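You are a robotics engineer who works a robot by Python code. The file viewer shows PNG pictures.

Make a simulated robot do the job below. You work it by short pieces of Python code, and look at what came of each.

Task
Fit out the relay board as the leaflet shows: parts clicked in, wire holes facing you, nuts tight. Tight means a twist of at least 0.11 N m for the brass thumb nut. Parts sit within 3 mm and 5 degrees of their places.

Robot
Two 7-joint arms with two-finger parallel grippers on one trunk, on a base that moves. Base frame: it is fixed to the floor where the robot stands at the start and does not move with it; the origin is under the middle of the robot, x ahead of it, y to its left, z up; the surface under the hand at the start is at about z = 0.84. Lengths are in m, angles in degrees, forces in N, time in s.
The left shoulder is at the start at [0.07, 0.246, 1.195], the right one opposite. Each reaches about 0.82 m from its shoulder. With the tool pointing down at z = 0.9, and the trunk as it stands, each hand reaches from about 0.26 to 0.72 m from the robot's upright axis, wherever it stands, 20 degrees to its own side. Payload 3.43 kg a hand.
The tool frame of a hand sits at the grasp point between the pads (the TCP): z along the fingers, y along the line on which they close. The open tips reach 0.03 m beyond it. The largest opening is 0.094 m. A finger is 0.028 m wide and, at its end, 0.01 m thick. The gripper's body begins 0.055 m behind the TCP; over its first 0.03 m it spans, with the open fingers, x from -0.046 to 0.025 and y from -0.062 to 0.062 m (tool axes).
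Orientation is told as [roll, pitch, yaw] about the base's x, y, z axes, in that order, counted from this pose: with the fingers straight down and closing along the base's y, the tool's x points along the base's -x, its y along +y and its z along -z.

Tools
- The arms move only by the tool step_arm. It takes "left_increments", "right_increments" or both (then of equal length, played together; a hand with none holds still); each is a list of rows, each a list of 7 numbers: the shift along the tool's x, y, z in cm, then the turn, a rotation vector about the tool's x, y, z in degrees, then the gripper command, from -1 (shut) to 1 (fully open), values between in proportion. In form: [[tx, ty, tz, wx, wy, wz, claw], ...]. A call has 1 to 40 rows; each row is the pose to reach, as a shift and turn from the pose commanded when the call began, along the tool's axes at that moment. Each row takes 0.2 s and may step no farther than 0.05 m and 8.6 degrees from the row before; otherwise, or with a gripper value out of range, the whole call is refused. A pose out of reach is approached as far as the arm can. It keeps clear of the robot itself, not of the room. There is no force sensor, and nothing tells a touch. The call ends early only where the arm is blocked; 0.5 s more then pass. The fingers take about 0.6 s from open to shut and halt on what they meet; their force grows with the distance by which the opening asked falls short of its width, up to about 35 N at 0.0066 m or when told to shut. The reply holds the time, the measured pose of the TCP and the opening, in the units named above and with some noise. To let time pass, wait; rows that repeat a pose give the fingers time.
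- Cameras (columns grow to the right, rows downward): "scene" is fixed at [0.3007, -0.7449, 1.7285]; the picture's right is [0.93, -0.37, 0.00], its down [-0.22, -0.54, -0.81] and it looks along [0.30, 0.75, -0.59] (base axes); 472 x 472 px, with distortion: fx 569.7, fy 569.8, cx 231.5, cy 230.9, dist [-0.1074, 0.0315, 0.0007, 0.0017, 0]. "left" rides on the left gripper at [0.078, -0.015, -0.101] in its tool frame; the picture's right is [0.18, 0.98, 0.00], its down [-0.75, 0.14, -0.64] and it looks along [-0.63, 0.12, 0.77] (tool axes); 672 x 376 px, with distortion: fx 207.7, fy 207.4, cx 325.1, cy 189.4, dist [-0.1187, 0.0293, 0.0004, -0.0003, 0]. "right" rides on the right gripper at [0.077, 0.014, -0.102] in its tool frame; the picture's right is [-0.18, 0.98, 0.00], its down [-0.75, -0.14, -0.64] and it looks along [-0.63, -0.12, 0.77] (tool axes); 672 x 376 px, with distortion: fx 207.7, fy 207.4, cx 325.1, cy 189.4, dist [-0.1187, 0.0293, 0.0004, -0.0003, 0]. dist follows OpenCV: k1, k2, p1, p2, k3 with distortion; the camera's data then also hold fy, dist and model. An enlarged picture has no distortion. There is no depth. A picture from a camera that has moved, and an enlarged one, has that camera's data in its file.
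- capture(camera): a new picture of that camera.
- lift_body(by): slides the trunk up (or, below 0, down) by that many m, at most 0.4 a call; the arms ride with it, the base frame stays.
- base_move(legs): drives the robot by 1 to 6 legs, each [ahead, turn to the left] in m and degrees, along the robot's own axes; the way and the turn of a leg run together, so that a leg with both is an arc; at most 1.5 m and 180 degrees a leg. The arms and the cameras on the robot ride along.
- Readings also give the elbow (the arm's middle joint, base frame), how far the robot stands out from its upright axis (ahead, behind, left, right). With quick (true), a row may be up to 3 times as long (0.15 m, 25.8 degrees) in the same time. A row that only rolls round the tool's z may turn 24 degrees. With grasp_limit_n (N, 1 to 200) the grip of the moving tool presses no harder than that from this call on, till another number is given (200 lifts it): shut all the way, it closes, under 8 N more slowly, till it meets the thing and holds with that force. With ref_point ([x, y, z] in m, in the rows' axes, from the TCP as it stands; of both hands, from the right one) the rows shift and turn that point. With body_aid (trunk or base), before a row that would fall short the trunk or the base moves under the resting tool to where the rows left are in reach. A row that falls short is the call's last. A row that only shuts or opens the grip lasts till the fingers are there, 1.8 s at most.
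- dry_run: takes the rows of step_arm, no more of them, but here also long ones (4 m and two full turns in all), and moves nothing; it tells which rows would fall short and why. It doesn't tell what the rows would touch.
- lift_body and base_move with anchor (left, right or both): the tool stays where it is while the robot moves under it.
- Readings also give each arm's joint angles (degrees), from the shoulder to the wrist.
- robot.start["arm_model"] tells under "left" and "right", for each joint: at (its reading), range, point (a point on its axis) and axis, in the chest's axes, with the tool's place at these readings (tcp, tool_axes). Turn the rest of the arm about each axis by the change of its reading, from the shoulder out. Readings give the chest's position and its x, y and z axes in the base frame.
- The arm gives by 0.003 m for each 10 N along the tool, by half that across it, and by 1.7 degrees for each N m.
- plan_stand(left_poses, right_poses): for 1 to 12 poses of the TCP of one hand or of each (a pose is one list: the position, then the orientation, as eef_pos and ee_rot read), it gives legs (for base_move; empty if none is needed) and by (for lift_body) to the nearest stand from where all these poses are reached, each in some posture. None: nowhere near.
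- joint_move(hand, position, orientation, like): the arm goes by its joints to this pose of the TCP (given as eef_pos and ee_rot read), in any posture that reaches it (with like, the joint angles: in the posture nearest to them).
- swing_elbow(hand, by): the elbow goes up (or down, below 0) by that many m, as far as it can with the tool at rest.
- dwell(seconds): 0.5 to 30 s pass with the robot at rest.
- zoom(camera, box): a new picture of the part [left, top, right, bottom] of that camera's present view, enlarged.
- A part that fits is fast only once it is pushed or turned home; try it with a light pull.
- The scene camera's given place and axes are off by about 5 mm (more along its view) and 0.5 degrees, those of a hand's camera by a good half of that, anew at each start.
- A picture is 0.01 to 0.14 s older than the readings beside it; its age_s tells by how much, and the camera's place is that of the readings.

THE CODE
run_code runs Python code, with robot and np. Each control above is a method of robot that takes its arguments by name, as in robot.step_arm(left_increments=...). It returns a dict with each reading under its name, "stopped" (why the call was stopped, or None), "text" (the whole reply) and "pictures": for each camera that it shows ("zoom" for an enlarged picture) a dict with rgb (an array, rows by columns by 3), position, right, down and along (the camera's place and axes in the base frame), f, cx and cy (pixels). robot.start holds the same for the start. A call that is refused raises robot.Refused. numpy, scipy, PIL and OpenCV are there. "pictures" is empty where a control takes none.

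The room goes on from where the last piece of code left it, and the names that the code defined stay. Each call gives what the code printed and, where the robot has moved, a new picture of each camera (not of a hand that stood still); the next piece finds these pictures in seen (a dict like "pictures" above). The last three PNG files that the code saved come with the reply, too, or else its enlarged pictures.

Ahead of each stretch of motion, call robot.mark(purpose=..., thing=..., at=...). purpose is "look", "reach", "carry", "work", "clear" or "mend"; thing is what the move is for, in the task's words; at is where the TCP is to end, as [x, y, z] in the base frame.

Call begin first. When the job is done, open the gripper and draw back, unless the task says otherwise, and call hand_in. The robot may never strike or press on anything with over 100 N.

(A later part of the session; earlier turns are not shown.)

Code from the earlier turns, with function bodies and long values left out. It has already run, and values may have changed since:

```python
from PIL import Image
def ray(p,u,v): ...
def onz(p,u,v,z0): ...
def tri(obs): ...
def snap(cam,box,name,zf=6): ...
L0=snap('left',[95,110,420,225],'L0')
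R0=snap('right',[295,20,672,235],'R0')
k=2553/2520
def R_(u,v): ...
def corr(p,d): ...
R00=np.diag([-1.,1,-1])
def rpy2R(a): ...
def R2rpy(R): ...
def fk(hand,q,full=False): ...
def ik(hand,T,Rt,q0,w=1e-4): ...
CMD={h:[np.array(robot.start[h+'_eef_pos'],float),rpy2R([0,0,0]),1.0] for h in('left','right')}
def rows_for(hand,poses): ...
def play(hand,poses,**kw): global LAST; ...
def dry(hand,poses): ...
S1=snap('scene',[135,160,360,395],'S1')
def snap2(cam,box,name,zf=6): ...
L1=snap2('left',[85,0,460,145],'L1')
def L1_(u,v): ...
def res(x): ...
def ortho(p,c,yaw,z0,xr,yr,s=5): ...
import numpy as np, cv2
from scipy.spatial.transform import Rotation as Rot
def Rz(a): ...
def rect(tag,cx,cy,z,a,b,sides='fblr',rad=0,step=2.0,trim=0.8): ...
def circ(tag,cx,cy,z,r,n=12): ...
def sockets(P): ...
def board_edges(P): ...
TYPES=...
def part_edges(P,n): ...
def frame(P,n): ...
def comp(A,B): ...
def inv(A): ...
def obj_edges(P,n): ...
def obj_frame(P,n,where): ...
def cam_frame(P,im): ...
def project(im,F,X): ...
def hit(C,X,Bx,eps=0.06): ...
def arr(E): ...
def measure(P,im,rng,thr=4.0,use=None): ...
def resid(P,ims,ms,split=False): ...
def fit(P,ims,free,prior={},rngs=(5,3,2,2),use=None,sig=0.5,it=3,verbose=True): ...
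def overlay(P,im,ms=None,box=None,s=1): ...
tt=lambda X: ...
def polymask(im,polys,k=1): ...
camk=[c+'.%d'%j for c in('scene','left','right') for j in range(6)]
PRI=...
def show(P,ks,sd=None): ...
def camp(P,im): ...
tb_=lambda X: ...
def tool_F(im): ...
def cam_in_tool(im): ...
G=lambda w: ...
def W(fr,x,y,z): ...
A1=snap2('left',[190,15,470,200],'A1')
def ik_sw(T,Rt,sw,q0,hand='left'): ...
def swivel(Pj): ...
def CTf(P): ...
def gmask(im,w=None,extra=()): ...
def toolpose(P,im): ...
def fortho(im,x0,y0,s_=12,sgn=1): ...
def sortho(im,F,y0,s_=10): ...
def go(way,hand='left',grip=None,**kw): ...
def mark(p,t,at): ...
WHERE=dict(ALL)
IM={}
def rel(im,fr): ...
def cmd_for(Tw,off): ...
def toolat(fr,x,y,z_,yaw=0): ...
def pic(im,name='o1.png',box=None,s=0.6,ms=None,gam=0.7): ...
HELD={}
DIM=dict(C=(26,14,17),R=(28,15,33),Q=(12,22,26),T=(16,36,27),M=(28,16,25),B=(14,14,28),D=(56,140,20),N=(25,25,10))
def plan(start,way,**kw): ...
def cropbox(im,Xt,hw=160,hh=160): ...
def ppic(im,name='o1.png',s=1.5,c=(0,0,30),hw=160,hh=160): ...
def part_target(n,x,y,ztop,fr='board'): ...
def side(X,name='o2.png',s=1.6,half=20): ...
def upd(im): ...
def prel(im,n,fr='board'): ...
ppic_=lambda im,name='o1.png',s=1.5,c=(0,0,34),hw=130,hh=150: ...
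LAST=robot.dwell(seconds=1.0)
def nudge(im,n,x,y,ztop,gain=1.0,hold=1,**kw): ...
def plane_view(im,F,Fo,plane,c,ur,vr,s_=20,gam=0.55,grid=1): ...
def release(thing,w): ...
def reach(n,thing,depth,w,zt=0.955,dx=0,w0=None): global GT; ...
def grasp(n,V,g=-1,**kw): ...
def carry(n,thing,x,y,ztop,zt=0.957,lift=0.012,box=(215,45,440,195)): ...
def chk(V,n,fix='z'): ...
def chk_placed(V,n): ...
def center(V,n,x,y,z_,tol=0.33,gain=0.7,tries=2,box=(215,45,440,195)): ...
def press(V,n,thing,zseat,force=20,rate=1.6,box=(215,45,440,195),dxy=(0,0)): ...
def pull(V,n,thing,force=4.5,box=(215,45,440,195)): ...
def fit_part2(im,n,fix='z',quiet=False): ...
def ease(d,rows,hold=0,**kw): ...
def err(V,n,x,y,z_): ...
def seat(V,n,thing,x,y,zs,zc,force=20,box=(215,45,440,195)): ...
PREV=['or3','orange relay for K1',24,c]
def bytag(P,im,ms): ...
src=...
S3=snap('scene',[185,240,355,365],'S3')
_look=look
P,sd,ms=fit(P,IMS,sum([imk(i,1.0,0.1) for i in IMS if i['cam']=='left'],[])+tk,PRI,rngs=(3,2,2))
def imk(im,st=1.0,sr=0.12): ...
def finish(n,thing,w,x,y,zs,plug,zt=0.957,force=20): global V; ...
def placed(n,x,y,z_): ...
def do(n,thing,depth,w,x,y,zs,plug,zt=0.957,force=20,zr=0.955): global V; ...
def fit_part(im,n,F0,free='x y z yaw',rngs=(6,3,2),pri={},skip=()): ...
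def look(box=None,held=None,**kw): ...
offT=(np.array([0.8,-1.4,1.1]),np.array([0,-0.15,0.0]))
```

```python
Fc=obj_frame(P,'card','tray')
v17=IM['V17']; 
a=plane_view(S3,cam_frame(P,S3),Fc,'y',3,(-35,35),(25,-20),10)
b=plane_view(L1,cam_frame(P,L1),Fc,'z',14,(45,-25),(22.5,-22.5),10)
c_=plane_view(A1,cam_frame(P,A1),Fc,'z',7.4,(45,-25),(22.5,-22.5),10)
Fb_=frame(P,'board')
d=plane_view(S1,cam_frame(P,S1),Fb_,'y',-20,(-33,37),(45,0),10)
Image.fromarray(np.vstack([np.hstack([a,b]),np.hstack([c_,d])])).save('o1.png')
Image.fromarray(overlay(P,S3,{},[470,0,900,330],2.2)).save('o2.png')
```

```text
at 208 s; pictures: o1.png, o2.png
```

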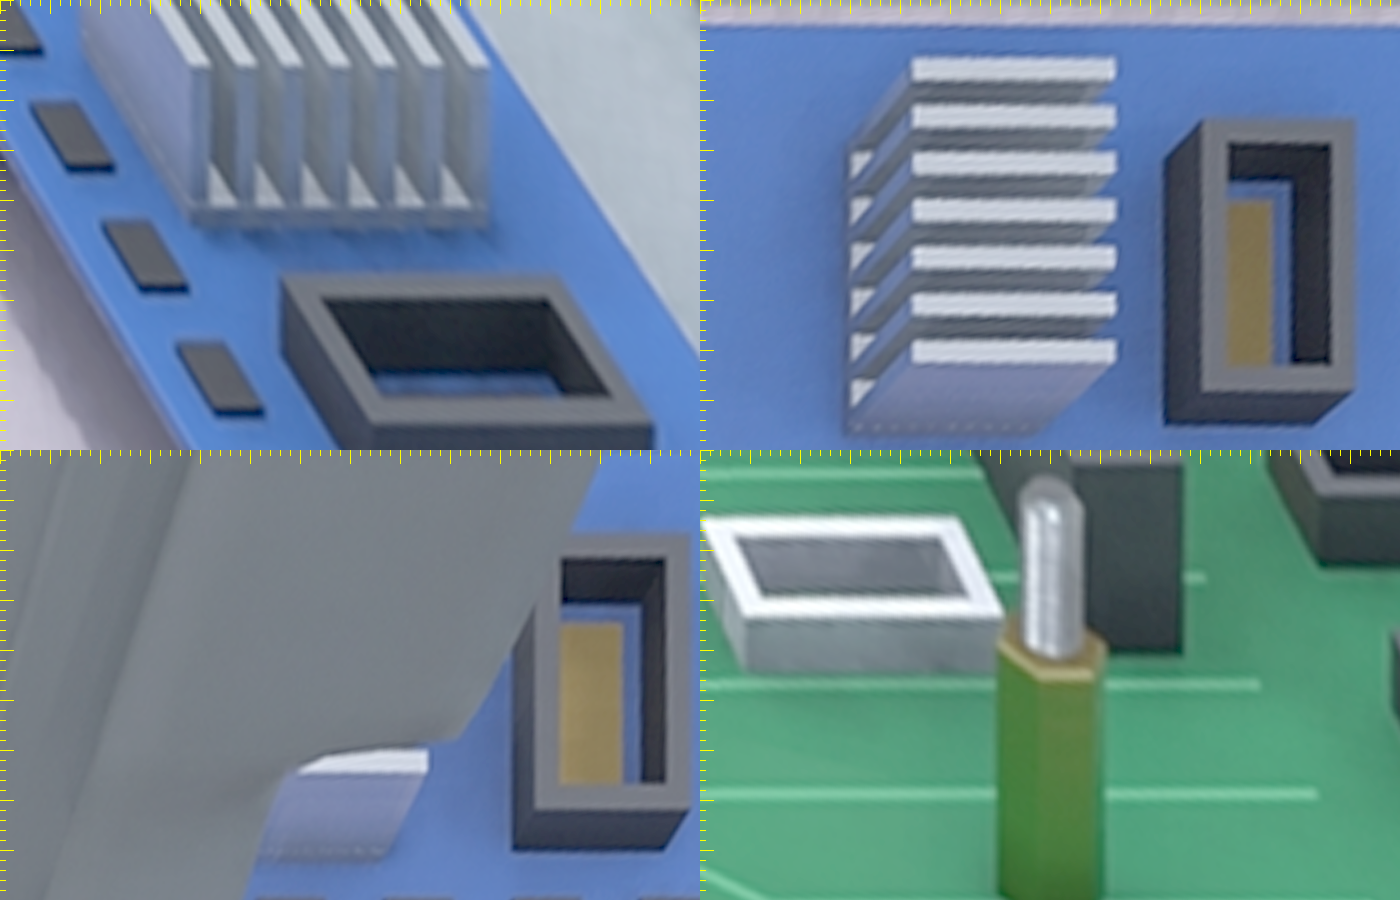

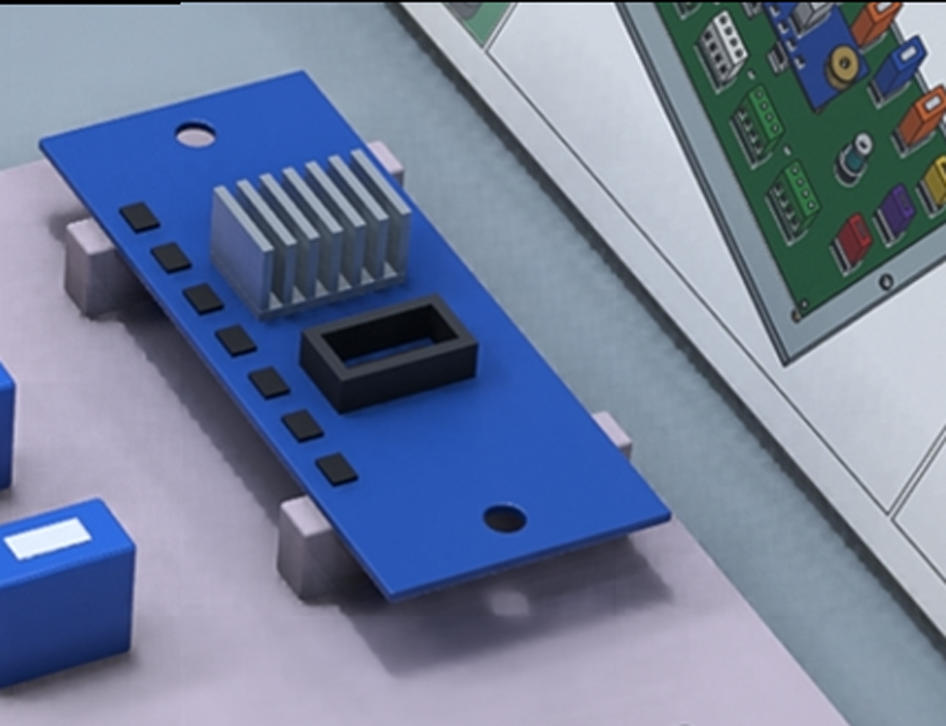

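```python
P.update(D_ky=16,D_kx=0)
def reach(n,thing,depth,w,zt=0.955,dx=0,dy=0,clear=6):
    global GT
    GT=toolat('tray',P[n+'.x']+dx,P[n+'.y']+dy,P[TYPES[n]+'_z']+30-depth); c=cmd_for(GT,offT); p0=CMD['left'][0]
    mark('reach',thing,c['p'])
    zc=(P[TYPES[n]+'_z']+30+P['tray.z']+clear)/1000
    go([dict(p=p0+[0,0,0.012],v=0.015),dict(p=[p0[0],p0[1],zt],r=0.03),dict(p=[c['p'][0],c['p'][1],zt],R=c['R'],g=G(w),r=min(0.035,zt-zc-0.002)),dict(p=[c['p'][0],c['p'][1],zc],v=0.025),dict(c,v=0.01)])
    V=look(); print('  tool-goal',(V['T'][1]-GT[1]).round(2),rel(V,'tray')[1].round(2),LAST['left_joint angles']); return V
offT=(np.array([0.6,-1.15,1.1]),np.array([-0.05,-0.12,-0.03]))
release(PREV[1],PREV[2]); placed(PREV[0],*PREV[3])
V=reach('card','blue card',-1.6,54,zt=0.95,dx=7,dy=4.1,clear=20)
pic(V,ms=V['ms'],s=0.45)
```

```text
t 208.9 rows 1 meas [0.63, 0.4368, 0.9044] [0.0, 0.0, 1.2] w 0.0428 meas-cmd mm [ 0.4 -0.   0.6]
t 212.2 rows 15 meas [0.8329, 0.1931, 0.907] [-0.4, -0.4, 1.2] w 0.0539 meas-cmd mm [-1.4  0.   6.1]
V95 n 402 mad 0.14 inl 0.93 sd 0.03 cmd-true [ 1.7  -1.49 -5.75] [ 0.39  0.13 -0.26]
  tool-goal [-1.1   0.34  6.85] [-0.45 -0.24  0.23] [121.3, 8.1, 16.9, 82.6, -13.7, -50.4, 36.8]
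at 212 s; pictures: scene, left, o1.png
```

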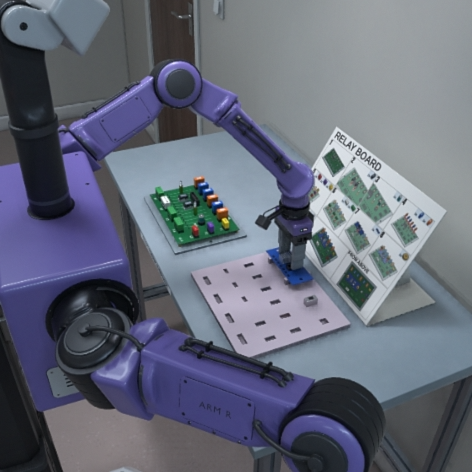

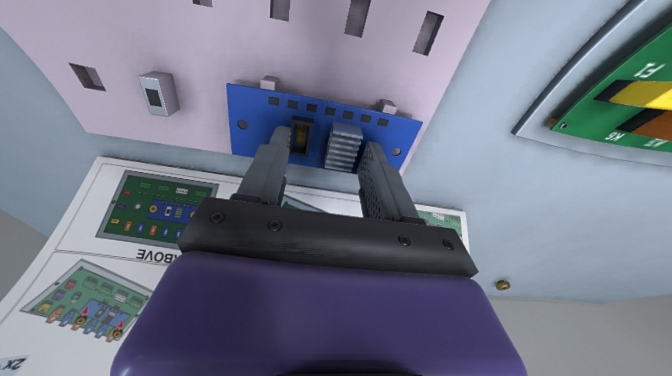

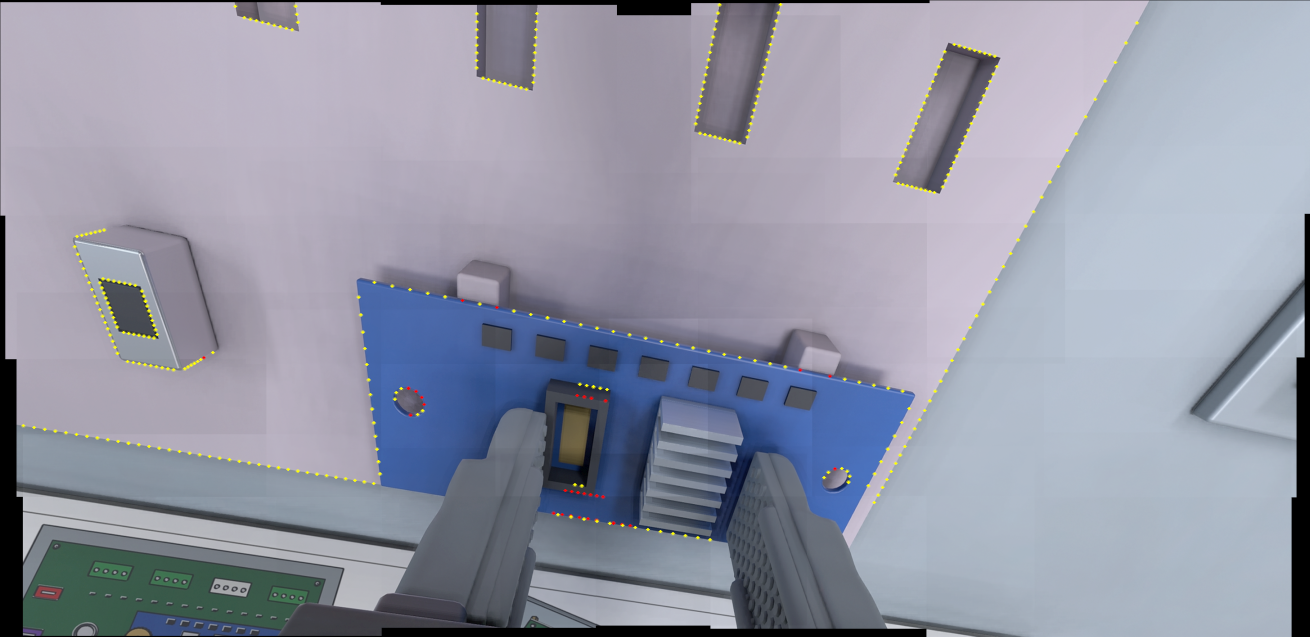

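```python
src=src.replace("Bx+=[(x-a/2,x+a/2,y-b/2,y+b/2,0,h),(P['D_kx']-15,P['D_kx']+15,P['D_ky']-10,P['D_ky']+10,0,18)]",
"""Bx+=[(x-a/2,x-a/2+w,y-b/2,y+b/2,0,h),(x+a/2-w,x+a/2,y-b/2,y+b/2,0,h),(x-a/2,x+a/2,y-b/2,y-b/2+w,0,h),(x-a/2,x+a/2,y+b/2-w,y+b/2,0,h),(P['D_kx']-15,P['D_kx']+15,P['D_ky']-10,P['D_ky']+10,0,P['D_kh']),(-28,28,-70,70,-2,-0.05)]
        E+=rect(n+'k',P['D_kx'],P['D_ky'],P['D_kh'],30,20,'fb',step=1.5)+rect(n+'kf',P['D_kx']-14,P['D_ky'],P['D_kh'],2,20,'lr',step=0.5,trim=0.4)+rect(n+'sg',x,y,0.1,P['D_ga'],P['D_gb'])
        for i in range(7): E+=rect(n+'m%d'%i,P['D_mx'],P['D_my']+(i-3)*P['D_mp'],P['D_mz'],P['D_ma'],P['D_mb'],'blr',step=1.2,trim=.6)""").replace("E+=rect(n+'o',0,0,0,P['D_a'],P['D_b'],step=4,trim=2)","E+=rect(n+'o',0,0,0,P['D_a'],P['D_b'],'blr',step=3,trim=2)+rect(n+'ob',0,0,-P['D_t'],P['D_a'],P['D_b'],'f',step=3,trim=2)").replace("(-28,28,-70,70,-2,-0.05)","(-27.5,27.5,-69.5,69.5,-1.5,-0.05)")
open('mf.py','w').write(src); exec(src)
P.update(D_sx=0,D_sy=-16,D_sa=27.6,D_sb=15.6,D_sh=8,D_sw=2.5,D_kh=16,D_ga=19,D_gb=7,D_mx=-21,D_my=1,D_mp=13,D_mz=1.2,D_ma=5,D_mb=7,D_t=1.6,D_z=18,D_a=56,D_b=140)
dk='D_z D_a D_b D_t D_hy D_hr D_sx D_sy D_sa D_sb D_sh D_sw D_kx D_ky D_kh D_ga D_gb D_mx D_my D_mp D_mz D_ma D_mb'.split()
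Q,sd,ms=fit(P,[S1,L1,A1],dk,{},rngs=(5,3,2),use=['card']); show(Q,dk)
Q,sd,ms=fit(Q,[V],['card.x','card.y','card.yaw'],{},rngs=(6,3,2),use=['card']); show(Q,['card.x','card.y','card.yaw'])
Q['card.x'],Q['card.y'],Q['card.yaw']=90,65,0
Q,sd,ms=fit(Q,[S1,L1,A1,V],dk+imk(V),PRI,rngs=(3,2,2)); show(Q,dk); P=Q; upd(V); print(rel(V,'tray'))
pic(V,ms=ms[-1],box=[750,580,2080,1250],s=0.8)
```

```text
edges 828 mad px 0.15
D_z 18.24, D_a 55.67, D_b 139.83, D_t 1.84, D_hy 59.96, D_hr 3.75, D_sx 0.09, D_sy -16.03, D_sa 27.55, D_sb 15.53, D_sh 8.15, D_sw 2.47, D_kx 0.06, D_ky 15.01, D_kh 16.85, D_ga 19.20, D_gb 7.13, D_mx -21.17, D_my 1.54, D_mp 13.00, D_mz 0.79, D_ma 4.92, D_mb 7.69
edges 298 mad px 0.24
card.x 90.16, card.y 64.93, card.yaw -0.03
edges 11226 mad px 0.14
D_z 18.29, D_a 55.56, D_b 139.86, D_t 1.77, D_hy 59.95, D_hr 3.74, D_sx 0.20, D_sy -16.08, D_sa 27.57, D_sb 15.55, D_sh 8.07, D_sw 2.46, D_kx 0.26, D_ky 14.92, D_kh 16.58, D_ga 19.17, D_gb 7.02, D_mx -21.06, D_my 1.55, D_mp 12.98, D_mz 0.70, D_ma 4.97, D_mb 7.60
(array([95.8536, 69.4847, 56.6591]), array([-0.4557, -0.2637,  0.2384]))
at 212 s; pictures: o1.png
```

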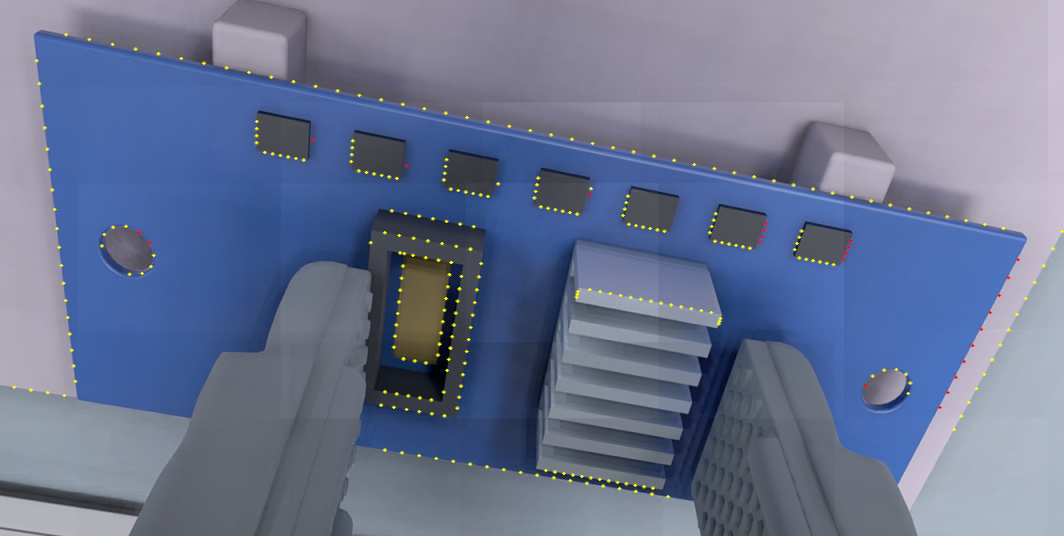

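```python
P.update(D_sx=0.05,D_sy=-16,D_kx=0.05,D_ky=15,D_kh=16.85)
GT=toolat('tray',90+7,65+0.6,P['D_z']+30+1.5); c=cmd_for(GT,offT); p0=CMD['left'][0]
mark('mend','blue card',c['p'])
play('left',[(p0+[0,0,0.005],c['R'],G(54)),(p0+[0,0,0.009],c['R'],G(54)),(c['p']+[0,0.001,0.009],c['R'],G(59)),(c['p']+[0,0,0.0085],c['R'],G(59)),(c['p']+[0,0,0.005],c['R'],G(59)),(c['p']+[0,0,0.0015],c['R'],G(59)),(c['p'],c['R'],G(59))])
V=look(); print('  tool-goal',(V['T'][1]-GT[1]).round(2),rel(V,'tray')[1].round(2))
Q,sd,ms=fit(P,[V],['card.x','card.y','card.yaw'],{},rngs=(6,3,2),use=['card']); show(Q,['card.x','card.y','card.yaw'])
pic(V,ms=ms[0],box=[750,580,2080,1250],s=0.5)
```

```text
t 214.0 rows 7 meas [0.8356, 0.1901, 0.9008] [-0.1, 0.1, 1.3] w 0.0585 meas-cmd mm [ 1.3  0.5 -0.1]
V96 n 515 mad 0.40 inl 0.81 sd 0.03 cmd-true [ 0.76 -1.3   1.43] [ 0.07 -0.23 -0.23]
  tool-goal [-0.16  0.15 -0.33] [-0.12  0.11  0.2 ]
edges 312 mad px 0.28
card.x 90.01, card.y 64.63, card.yaw 0.01
at 214 s; pictures: scene, left, o1.png
```

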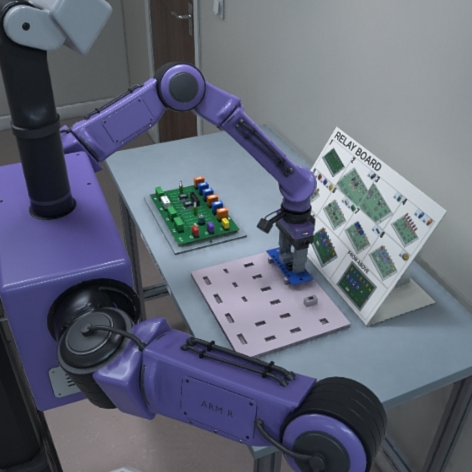

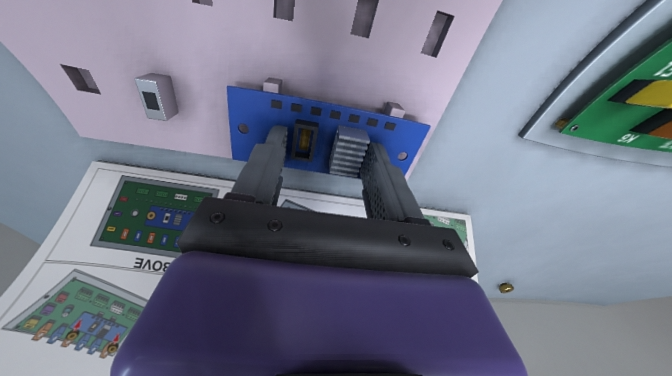

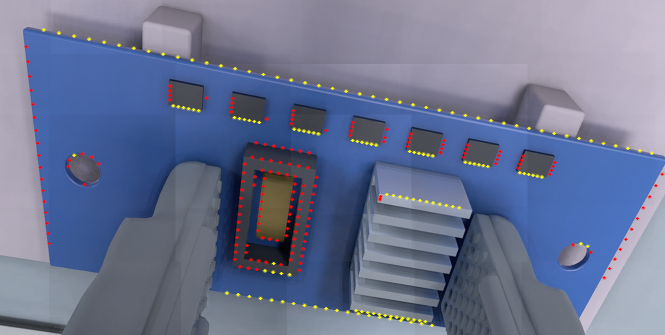

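```python
P,sd,ms=fit(P,[V],['card.x','card.y','card.yaw']+imk(V),PRI,rngs=(5,3,2,2)); upd(V); show(P,['card.x','card.y','card.yaw']); print(rel(V,'tray'))
p0,R_t,g0=CMD['left']
play('left',[(p0,R_t,G(51)),(p0,R_t,-1)])
F0=obj_frame(P,'card','tray'); WHERE['card']=None; HELD['card']=comp(inv(V['T']),F0)
V=look(held='card')
def fit_card(im,F0,pri=dict(roll=1,pitch=1)):
    n='card'; key=im['name']+':'+n; Q=dict(P); e=Rot.from_matrix(F0[0]).as_euler('xyz',degrees=True)
    for k_,v in zip('x y z roll pitch yaw'.split(),[*F0[1],*e]): Q[key+'.'+k_]=v
    j=dict(im); j['objs']={n:key}; gmask(j); ks=[key+'.'+k_ for k_ in 'x y z roll pitch yaw'.split()]
    Q,sd,ms=fit(Q,[j],ks,{k_:(Q[k_],pri.get(k_.split('.')[-1],1.0)) for k_ in ks},rngs=(10,7,5,3,2,2),verbose=False)
    rr=resid(Q,[j],ms); F=frame(Q,key); H=comp(inv(im['T']),F); im['part']=(Q,j,ms[0])
    print('  card n',len(rr),'mad %.2f'%np.median(np.abs(rr)),'in tool',H[1].round(2),Rot.from_matrix(R00@H[0]).as_euler('xyz',degrees=True).round(2),'sd',np.round([sd[k_] for k_ in ks],2))
    return F,H
def inframe(F,fr):
    T=comp(inv(frame(P,fr)),F); return T[1].round(2),Rot.from_matrix(T[0]).as_euler('xyz',degrees=True).round(2)
F,H=fit_card(V,F0); print(inframe(F,'tray')); HELD['card']=H
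ppic(V,s=0.6,c=(10,0,31),hw=680,hh=300)
```

```text
edges 604 mad px 0.17
card.x 90.17, card.y 64.39, card.yaw -0.04
(array([96.9708, 65.4237, 49.5816]), array([0.0352, 0.1731, 0.2167]))
t 215.3 rows 2 meas [0.8357, 0.1899, 0.9008] [-0.1, -0.3, 1.2] w 0.0477 meas-cmd mm [ 1.4  0.3 -0.1]
V97 n 274 mad 0.10 inl 1.00 sd 0.04 cmd-true [ 0.59 -0.73  1.29] [-0.01  0.1  -0.2 ]
  card n 299 mad 0.28 in tool [ 6.9  -0.53 31.08] [-0.05 -0.24 -0.14] sd [0.02 0.02 0.04 0.04 0.07 0.02]
(array([90.23, 64.61, 18.5 ]), array([-0.1 , -0.46,  0.04]))
at 215 s; pictures: scene, left, o1.png
```

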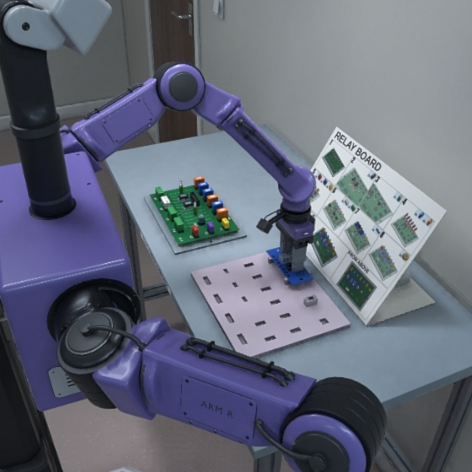

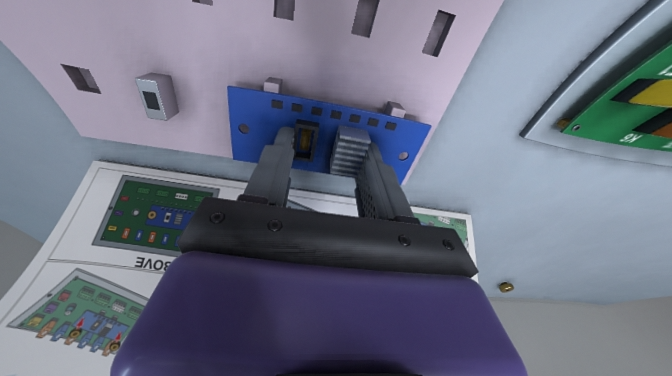

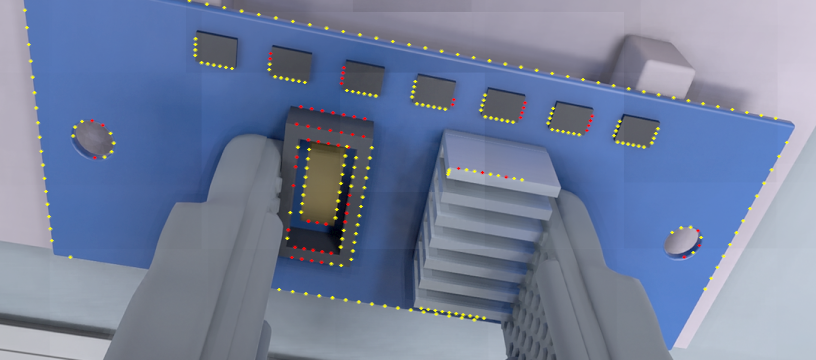

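```python
HELD['card']=(R00@Rot.from_euler('xyz',[-0.05,0,-0.14],degrees=True).as_matrix(),np.array([6.9,-0.53,31.2]))
offB=(np.array([0.15,-1.45,0.8]),np.array([-0.05,-0.02,-0.2]))
def card_target(z_):
    return comp(comp(frame(P,'board'),(np.eye(3),np.array([2,40,z_]))),inv(HELD['card']))
c=cmd_for(card_target(47.5),offB); p0=CMD['left'][0]; mark('carry','blue card',c['p']); zt=0.967
go([dict(p=p0+[0,0,0.015],v=0.01),dict(p=[p0[0],p0[1],zt],r=0.04,v=0.03),dict(p=[c['p'][0],c['p'][1],zt],R=c['R'],r=0.016,v=0.035),dict(c,p=c['p']+[0,0,0.008],v=0.015),dict(c,v=0.005)])
DIM['D']=(56,140,2)
V=_look(box=(150,0,520,205),held='card')
F,H=fit_card(V,comp(V['T'],HELD['card'])); print(inframe(F,'board'))
pic(V,ms=V['ms'],s=0.5)
Fs=comp(frame(P,'board'),(np.eye(3),np.zeros(3)))
ps=[side(W('board',2,y,42)*1000,None,s=2.2,half=16) for y in (100,-20)]
Image.fromarray(np.hstack([p['crop'][:420,:420] for p in ps])).save('o2.png')
```

```text
t 219.3 rows 18 meas [0.699, 0.5464, 0.9383] [0.2, 0.1, 1.1] w 0.0477 meas-cmd mm [-0.  -0.3  0.6]
V98 n 777 mad 0.36 inl 0.80 sd 0.03 cmd-true [ 0.58 -1.59  0.8 ] [-0.04 -0.21 -0.15]
  card n 301 mad 0.31 in tool [ 6.9  -0.51 31.06] [-0.09 -0.2  -0.15] sd [0.02 0.01 0.04 0.04 0.09 0.02]
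(array([ 1.47, 40.17, 47.66]), array([-0.05, -0.01, -0.05]))
at 219 s; pictures: scene, left, o1.png, o2.png
```

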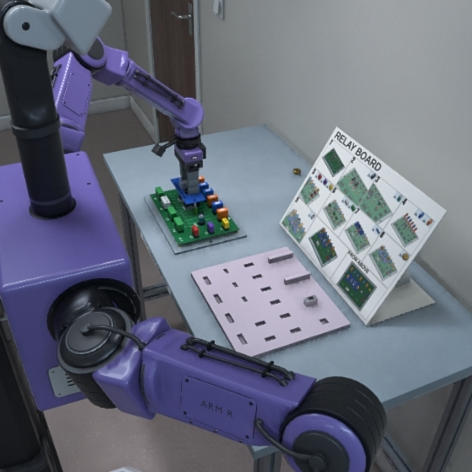

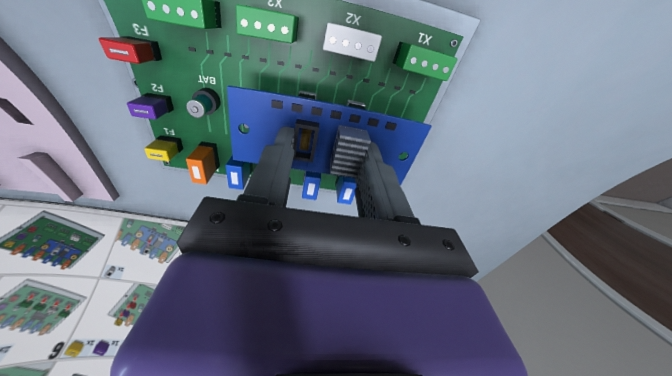

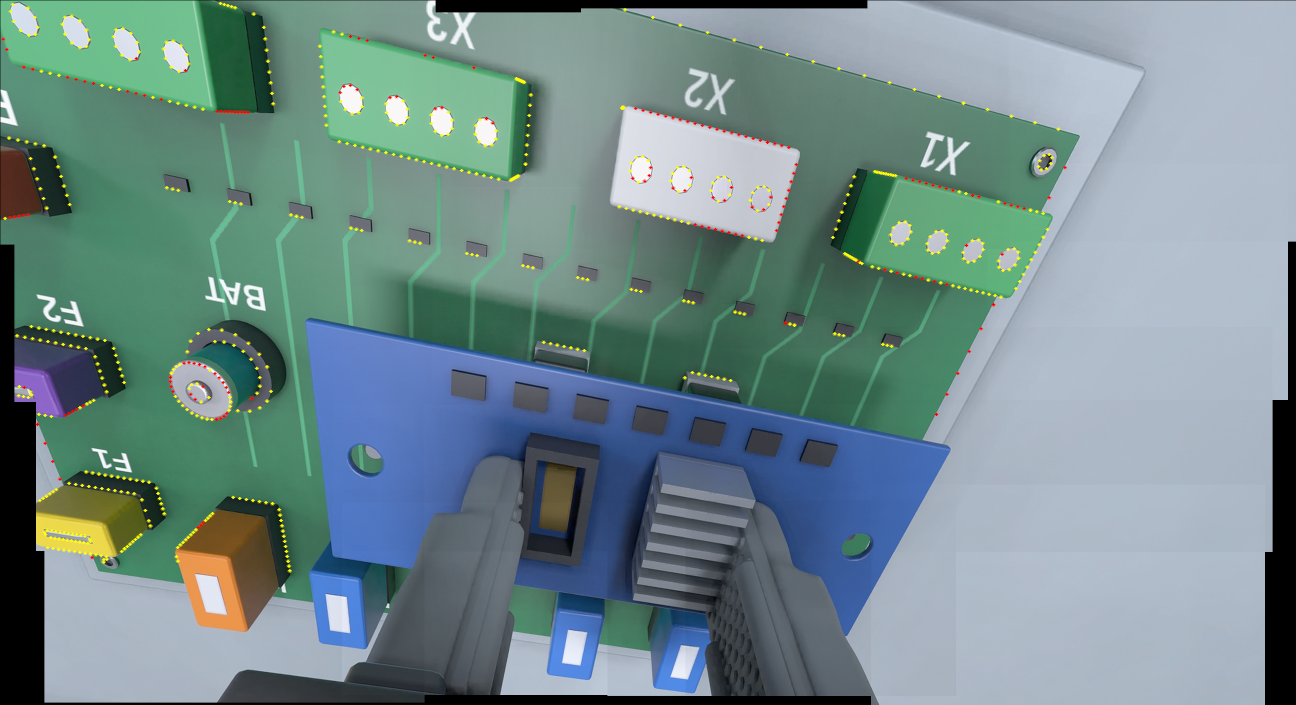

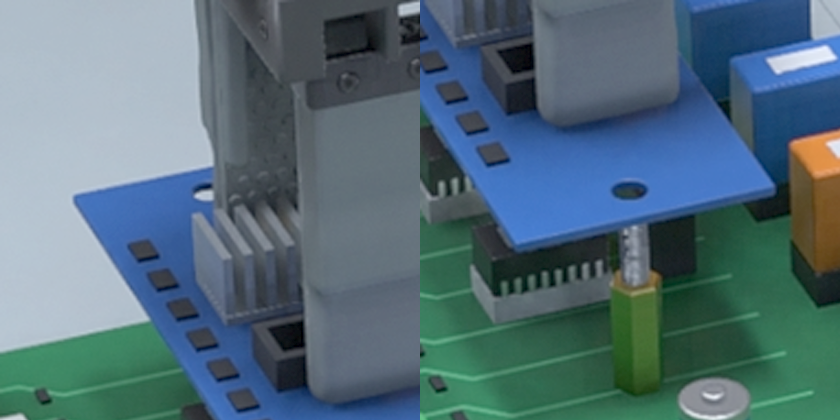

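```python
def smask(im,T,w,extra=()):
    """mask the left gripper (tool pose T) in a scene picture"""
    F=comp(inv(T),cam_frame(P,im)); m=np.zeros(im['rgb'].shape[:2],np.uint8); bx=[(-50,30,-66,66,-200,-42),(0,100,-40,20,-135,-80)]+list(extra)
    for s_ in(-1,1): bx+=[(-16,16.5,s_*(w/2-1.5),s_*(w/2+17),-45,31.5)]
    for b in bx:
        c=np.array([[x,y,z_] for x in b[0:2] for y in b[2:4] for z_ in b[4:6]],float); u,d=project(im,F,c)
        cv2.fillConvexPoly(m,cv2.convexHull(np.int32(u)),1)
    im['mask']=m
S4=snap('scene',[140,170,250,255],'S4'); S4['objs']={n:w for n,w in WHERE.items() if w=='board'}; smask(S4,V['T'],48,[(-23,37,-72,72,13,48)])
pl=[n for n in TYPES if WHERE[n]=='board']; pk=[n+'@b.'+k_ for n in pl for k_ in('x','y','z','yaw') if n+k_!='batyaw']
IMS=[S4]+[IM[n] for n in('V19','V40','V45','V51','V57','V62','V67','V72','V77','V83','V89','V94','V98')]
pr=dict(PRI); pr.update({k_:(P[k_],0.4) for k_ in pk})
P,sd,ms=fit(P,IMS,pk+sum([imk(i,1.0,0.12) for i in IMS[1:]],[])+camk[:6],pr,rngs=(4,3,2))
for n in pl: print(n,[round(float(P[n+'@b.'+k_]),2) for k_ in('x','y','z','yaw')],'%.2f'%sd[n+'@b.z'],end='; ')
upd(V); print(); print(V['off']); print(inframe(comp(V['T'],H),'board'))
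```

```text
edges 8241 mad px 0.16
chip1 [-5.2, 19.95, 16.06, -0.18] 0.03; chip2 [-4.68, 61.93, 16.09, -0.19] 0.04; or1 [59.94, -71.96, 33.19, 0.13] 0.09; or2 [60.04, -0.02, 33.22, -0.01] 0.10; or3 [60.35, 108.05, 33.22, 0.15] 0.15; bl1 [60.21, -36.04, 33.25, -0.24] 0.11; bl2 [60.32, 36.06, 33.21, 0.03] 0.11; bl3 [59.72, 71.96, 33.31, -0.01] 0.11; pur [10.01, -112.31, 26.18, -0.17] 0.10; yel [51.89, -112.35, 26.16, -0.15] 0.10; red [-31.92, -112.4, 25.98, -0.17] 0.09; wh [-62.05, 44.03, 27.23, -0.02] 0.05; g1 [-62.09, -67.94, 27.22, -0.25] 0.08; g2 [-62.01, -11.98, 27.18, 0.0] 0.05; g3 [-62.1, 99.99, 27.3, -0.13] 0.05; bat [2.16, -65.9, 25.5, 0.0] 0.04; 
(array([ 0.6736, -1.5459,  0.6673]), array([-0.08  , -0.1594, -0.1596]))
(array([ 1.4 , 40.15, 47.78]), array([-0.  , -0.06, -0.05]))
at 219 s; pictures: 1764_zoom.png, 1765_zoom.png, 1766_zoom.png
```

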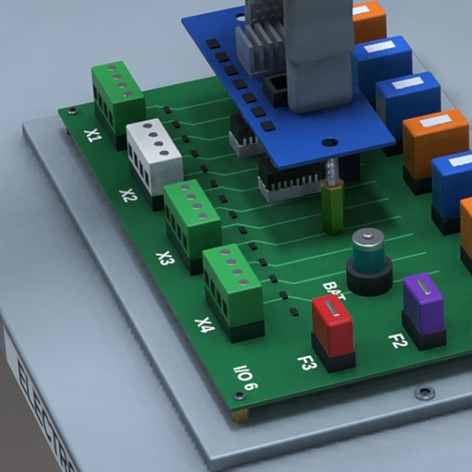

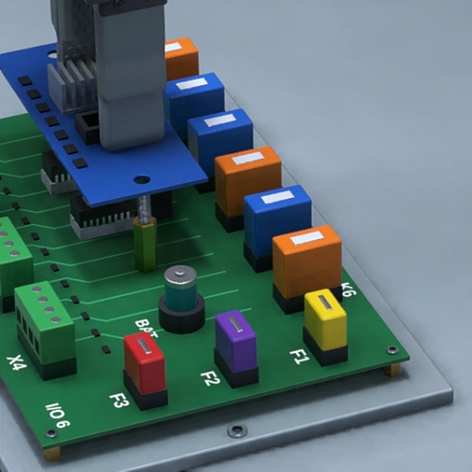

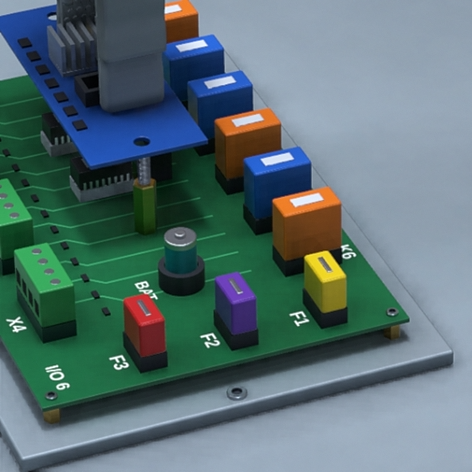

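```python
HELD['card']=(H[0],np.array([6.87,-0.52,31.13]))
mark('carry','blue card',CMD['left'][0]-[0,0,0.0195])
ease([0.4,-0.1,-9.5],5)
CB=(150,0,520,205)
V=_look(box=CB,held='card'); F,H=fit_card(V,comp(V['T'],HELD['card'])); print(inframe(F,'board'))
ppic(V,s=0.6,c=(10,0,31),hw=680,hh=300)
side(W('board',10,0,30)*1000,'o2.png',s=2.0,half=20)
```

```text
t 220.8 rows 5 meas [0.6991, 0.547, 0.9283] [0.2, 0.0, 1.1] w 0.0477 meas-cmd mm [-0.3  0.4  0.1]
V99 n 686 mad 0.28 inl 0.85 sd 0.03 cmd-true [ 0.75 -0.98  0.24] [-0.11 -0.08 -0.21]
  card n 301 mad 0.30 in tool [ 6.91 -0.5  31.09] [-0.09 -0.09 -0.15] sd [0.02 0.01 0.04 0.04 0.09 0.02]
(array([ 1.75, 39.5 , 38.67]), array([ 0.02, -0.04, -0.01]))
at 221 s; pictures: scene, left, o1.png, o2.png
```

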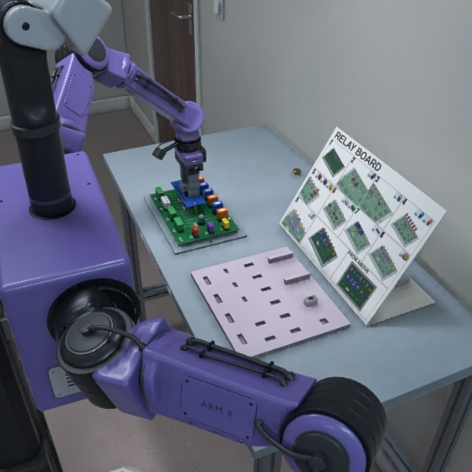

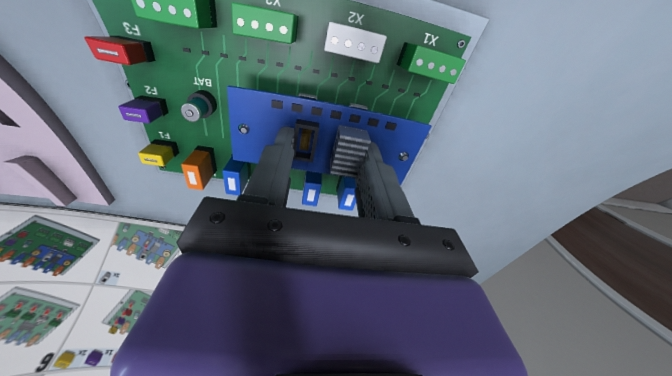

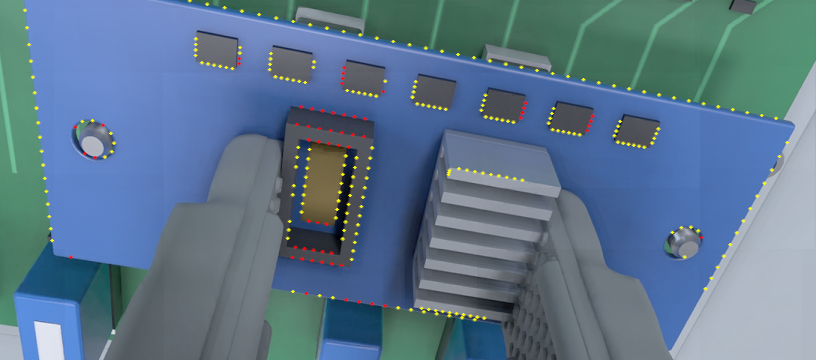

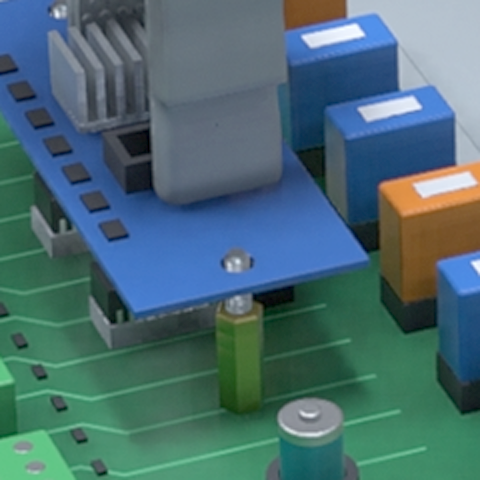

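```python
mark('work','blue card into its header',CMD['left'][0]-[0,0,0.0105])
ease([0.15,0.35,-7.5],5)
V=_look(box=CB,held='card'); F,H=fit_card(V,comp(V['T'],HELD['card'])); print(inframe(F,'board'))
side(W('board',10,0,30)*1000,'o2.png',s=1.6,half=20)
```

```text
t 222.1 rows 5 meas [0.6992, 0.5467, 0.924] [0.2, -0.1, 1.3] w 0.0477 meas-cmd mm [-0.4 -0.3  3.3]
V100 n 663 mad 0.27 inl 0.82 sd 0.03 cmd-true [ 0.97 -0.56 -2.78] [-0.22  0.04 -0.21]
  card n 301 mad 0.30 in tool [ 6.9 -0.5 31.1] [-0.09 -0.08 -0.15] sd [0.02 0.01 0.04 0.04 0.09 0.02]
(array([ 1.75, 39.49, 34.17]), array([ 0.12, -0.14,  0.  ]))
at 222 s; pictures: scene, left, o2.png
```

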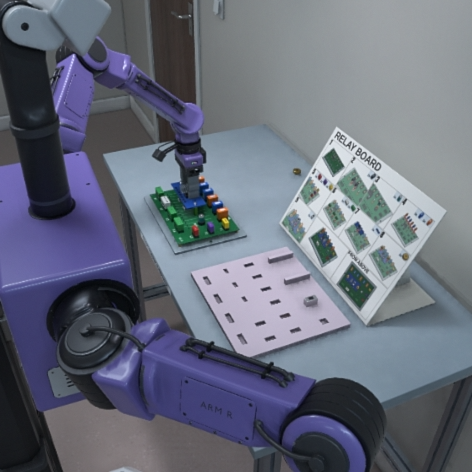

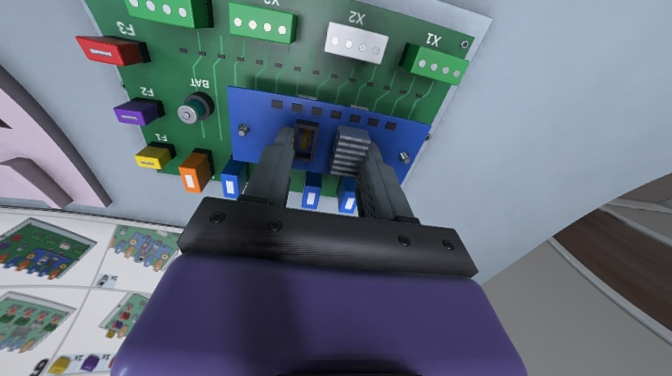

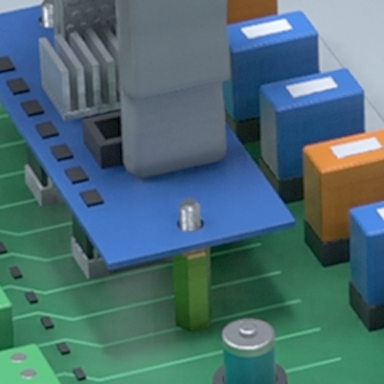

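```python
p0,R_t,g=CMD['left']
play('left',[(p0+[0,0,0.0028],R_t,g),(p0+[0.0002,0.0006,0.0028],R_t,g),(p0+[0.0002,0.0006,0.002],R_t,g)])
V=_look(box=CB,held='card'); F,H=fit_card(V,comp(V['T'],HELD['card'])); print(inframe(F,'board'))
ppic(V,s=0.3,c=(10,0,31),hw=680,hh=300)
```

```text
t 222.7 rows 3 meas [0.6993, 0.5469, 0.924] [0.0, 0.1, 1.1] w 0.0477 meas-cmd mm [-0.5 -0.7  1.3]
V101 n 675 mad 0.30 inl 0.80 sd 0.03 cmd-true [ 1.03 -0.12 -0.78] [-0.03 -0.14 -0.17]
  card n 305 mad 0.26 in tool [ 6.87 -0.51 31.  ] [-0.03 -0.61 -0.13] sd [0.02 0.01 0.04 0.05 0.08 0.02]
(array([ 1.82, 39.56, 34.3 ]), array([ 0.01, -0.49, -0.02]))
at 223 s; pictures: scene, o1.png
```

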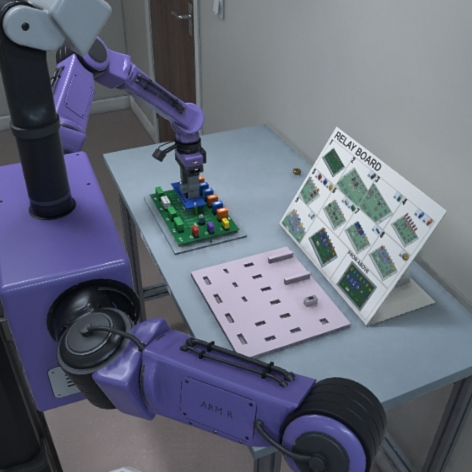

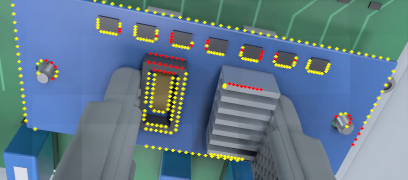

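```python
ease([-0.1,-0.4,-5.0],3,hold=1)
V=_look(box=CB,held='card'); F,H=fit_card(V,comp(V['T'],HELD['card'])); print(inframe(F,'board'))
ppic(V,s=0.3,c=(10,0,31),hw=680,hh=300)
```

```text
t 223.6 rows 4 meas [0.6991, 0.5469, 0.9238] [0.1, -0.3, 1.1] w 0.0477 meas-cmd mm [-0.6 -0.3  6.1]
V102 n 668 mad 0.28 inl 0.82 sd 0.03 cmd-true [ 1.16 -0.55 -5.55] [-0.05  0.16 -0.18]
  card n 302 mad 0.29 in tool [ 6.9  -0.5  31.11] [-0.09 -0.09 -0.16] sd [0.02 0.01 0.04 0.04 0.09 0.02]
(array([ 1.73, 39.6 , 33.93]), array([-0.04, -0.26, -0.04]))
at 224 s; pictures: scene, o1.png
```

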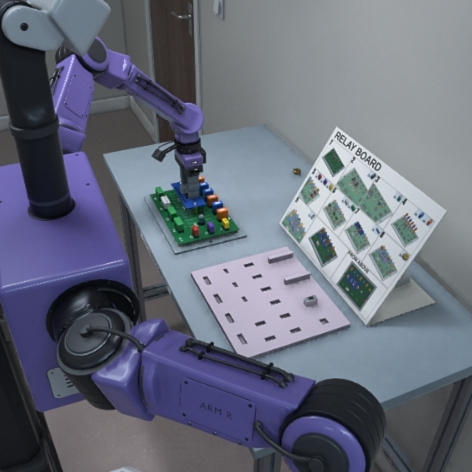

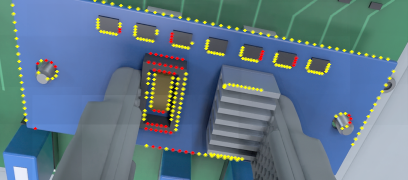

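```python
ease([0.15,0.15,-3.2],3,hold=1)
V=_look(box=CB,held='card'); F,H=fit_card(V,comp(V['T'],HELD['card'])); print(inframe(F,'board'))
ppic(V,s=0.3,c=(10,0,31),hw=680,hh=300)
```

```text
t 224.5 rows 4 meas [0.6994, 0.5457, 0.9218] [0.3, -0.3, 1.2] w 0.0477 meas-cmd mm [-0.4 -1.7  7.3]
V103 n 644 mad 0.27 inl 0.83 sd 0.03 cmd-true [ 1.4  -0.34 -6.61] [-0.28  0.28 -0.2 ]
  card n 302 mad 0.26 in tool [ 6.88 -0.5  30.97] [ 0.03 -0.64 -0.11] sd [0.02 0.01 0.04 0.05 0.08 0.02]
(array([ 1.73, 39.65, 31.9 ]), array([ 0.3 , -0.94,  0.03]))
at 225 s; pictures: scene, o1.png
```

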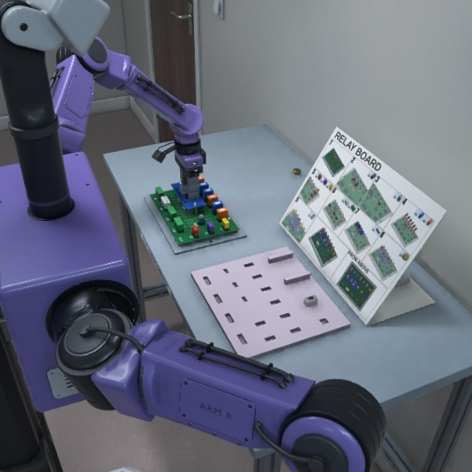

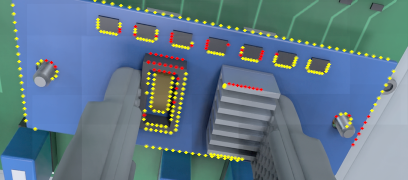

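```python
ease([0,0,-7.2],4,hold=1)
V=_look(box=CB,held='card'); F,H=fit_card(V,comp(V['T'],HELD['card'])); print(inframe(F,'board'))
p_=side(W('board',2,-20,30)*1000,'o2.png',s=2.2,half=16)
```

```text
t 225.6 rows 5 meas [0.6977, 0.5465, 0.919] [0.0, -0.2, 1.3] w 0.0477 meas-cmd mm [-2.1 -0.9 11.7]
V104 n 627 mad 0.27 inl 0.81 sd 0.03 cmd-true [  1.24  -0.5  -10.22] [-0.04  0.09 -0.2 ]
  card n 303 mad 0.25 in tool [ 6.87 -0.5  30.99] [-0.03 -0.62 -0.12] sd [0.02 0.02 0.04 0.05 0.08 0.02]
(array([ 1.79, 39.69, 28.32]), array([ 0.01, -0.73,  0.03]))
at 226 s; pictures: scene, left, o2.png
```

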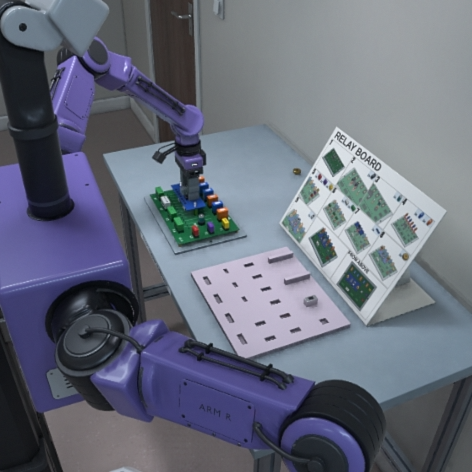

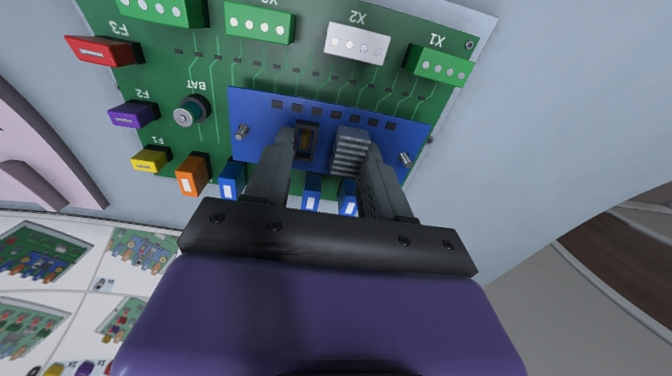

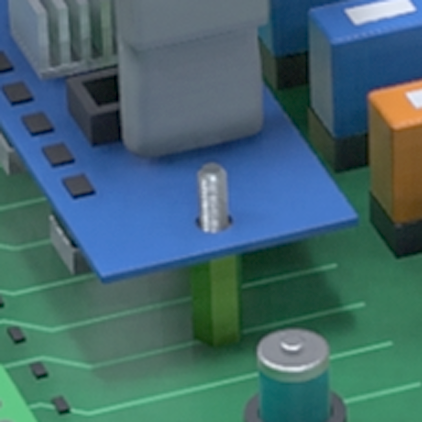

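```python
d=0.6+1.5-V['off'][0][2]; mark('work','blue card: light pull',CMD['left'][0]+[0,0,d/1000])
ease([-0.4,-0.4,d],4)
V=_look(box=CB,held='card'); F,H=fit_card(V,comp(V['T'],HELD['card'])); print(inframe(F,'board'))
# nut geometry from the stored scene view and the right/left start views
def lerp_tri(o): X,e=tri([(camp(P,im),u,v) for im,u,v in o]); return X*1000,np.array(e)*1000
N1,e=lerp_tri([(S1,833,1298),(L0,163,224),(R0,195*k,753*k)]); print(N1,e)
N2=onz(camp(P,S1),982,62,N1[2]/1000)*1000; print(N2)
I3=np.eye(3)
a=plane_view(S1,cam_frame(P,S1),(Rz(-0.49),N1*[1,1,0]),'y',0,(-20,20),(865,830),14)
b=plane_view(R0,cam_frame(P,R0),(I3,N1*[1,1,0]),'z',N1[2],(20,-20),(17.5,-17.5),14)
Image.fromarray(np.hstack([a,b])).save('o1.png')
```

```text
t 226.7 rows 4 meas [0.6979, 0.5466, 0.9191] [0.0, 0.1, 1.0] w 0.0477 meas-cmd mm [-1.5 -0.3 -0.5]
V105 n 628 mad 0.29 inl 0.81 sd 0.03 cmd-true [ 0.64 -1.    2.05] [ 0.05 -0.21 -0.18]
  card n 296 mad 0.27 in tool [ 6.88 -0.51 30.98] [-0.05 -0.6  -0.12] sd [0.02 0.02 0.04 0.05 0.08 0.02]
(array([ 1.83, 39.73, 28.42]), array([-0.09, -0.42,  0.  ]))
[651.6129 -89.8426 851.7927] [0.2252 0.1845 0.1376]
[1069.0599  614.4908  851.7927]
at 227 s; pictures: scene, o1.png
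```

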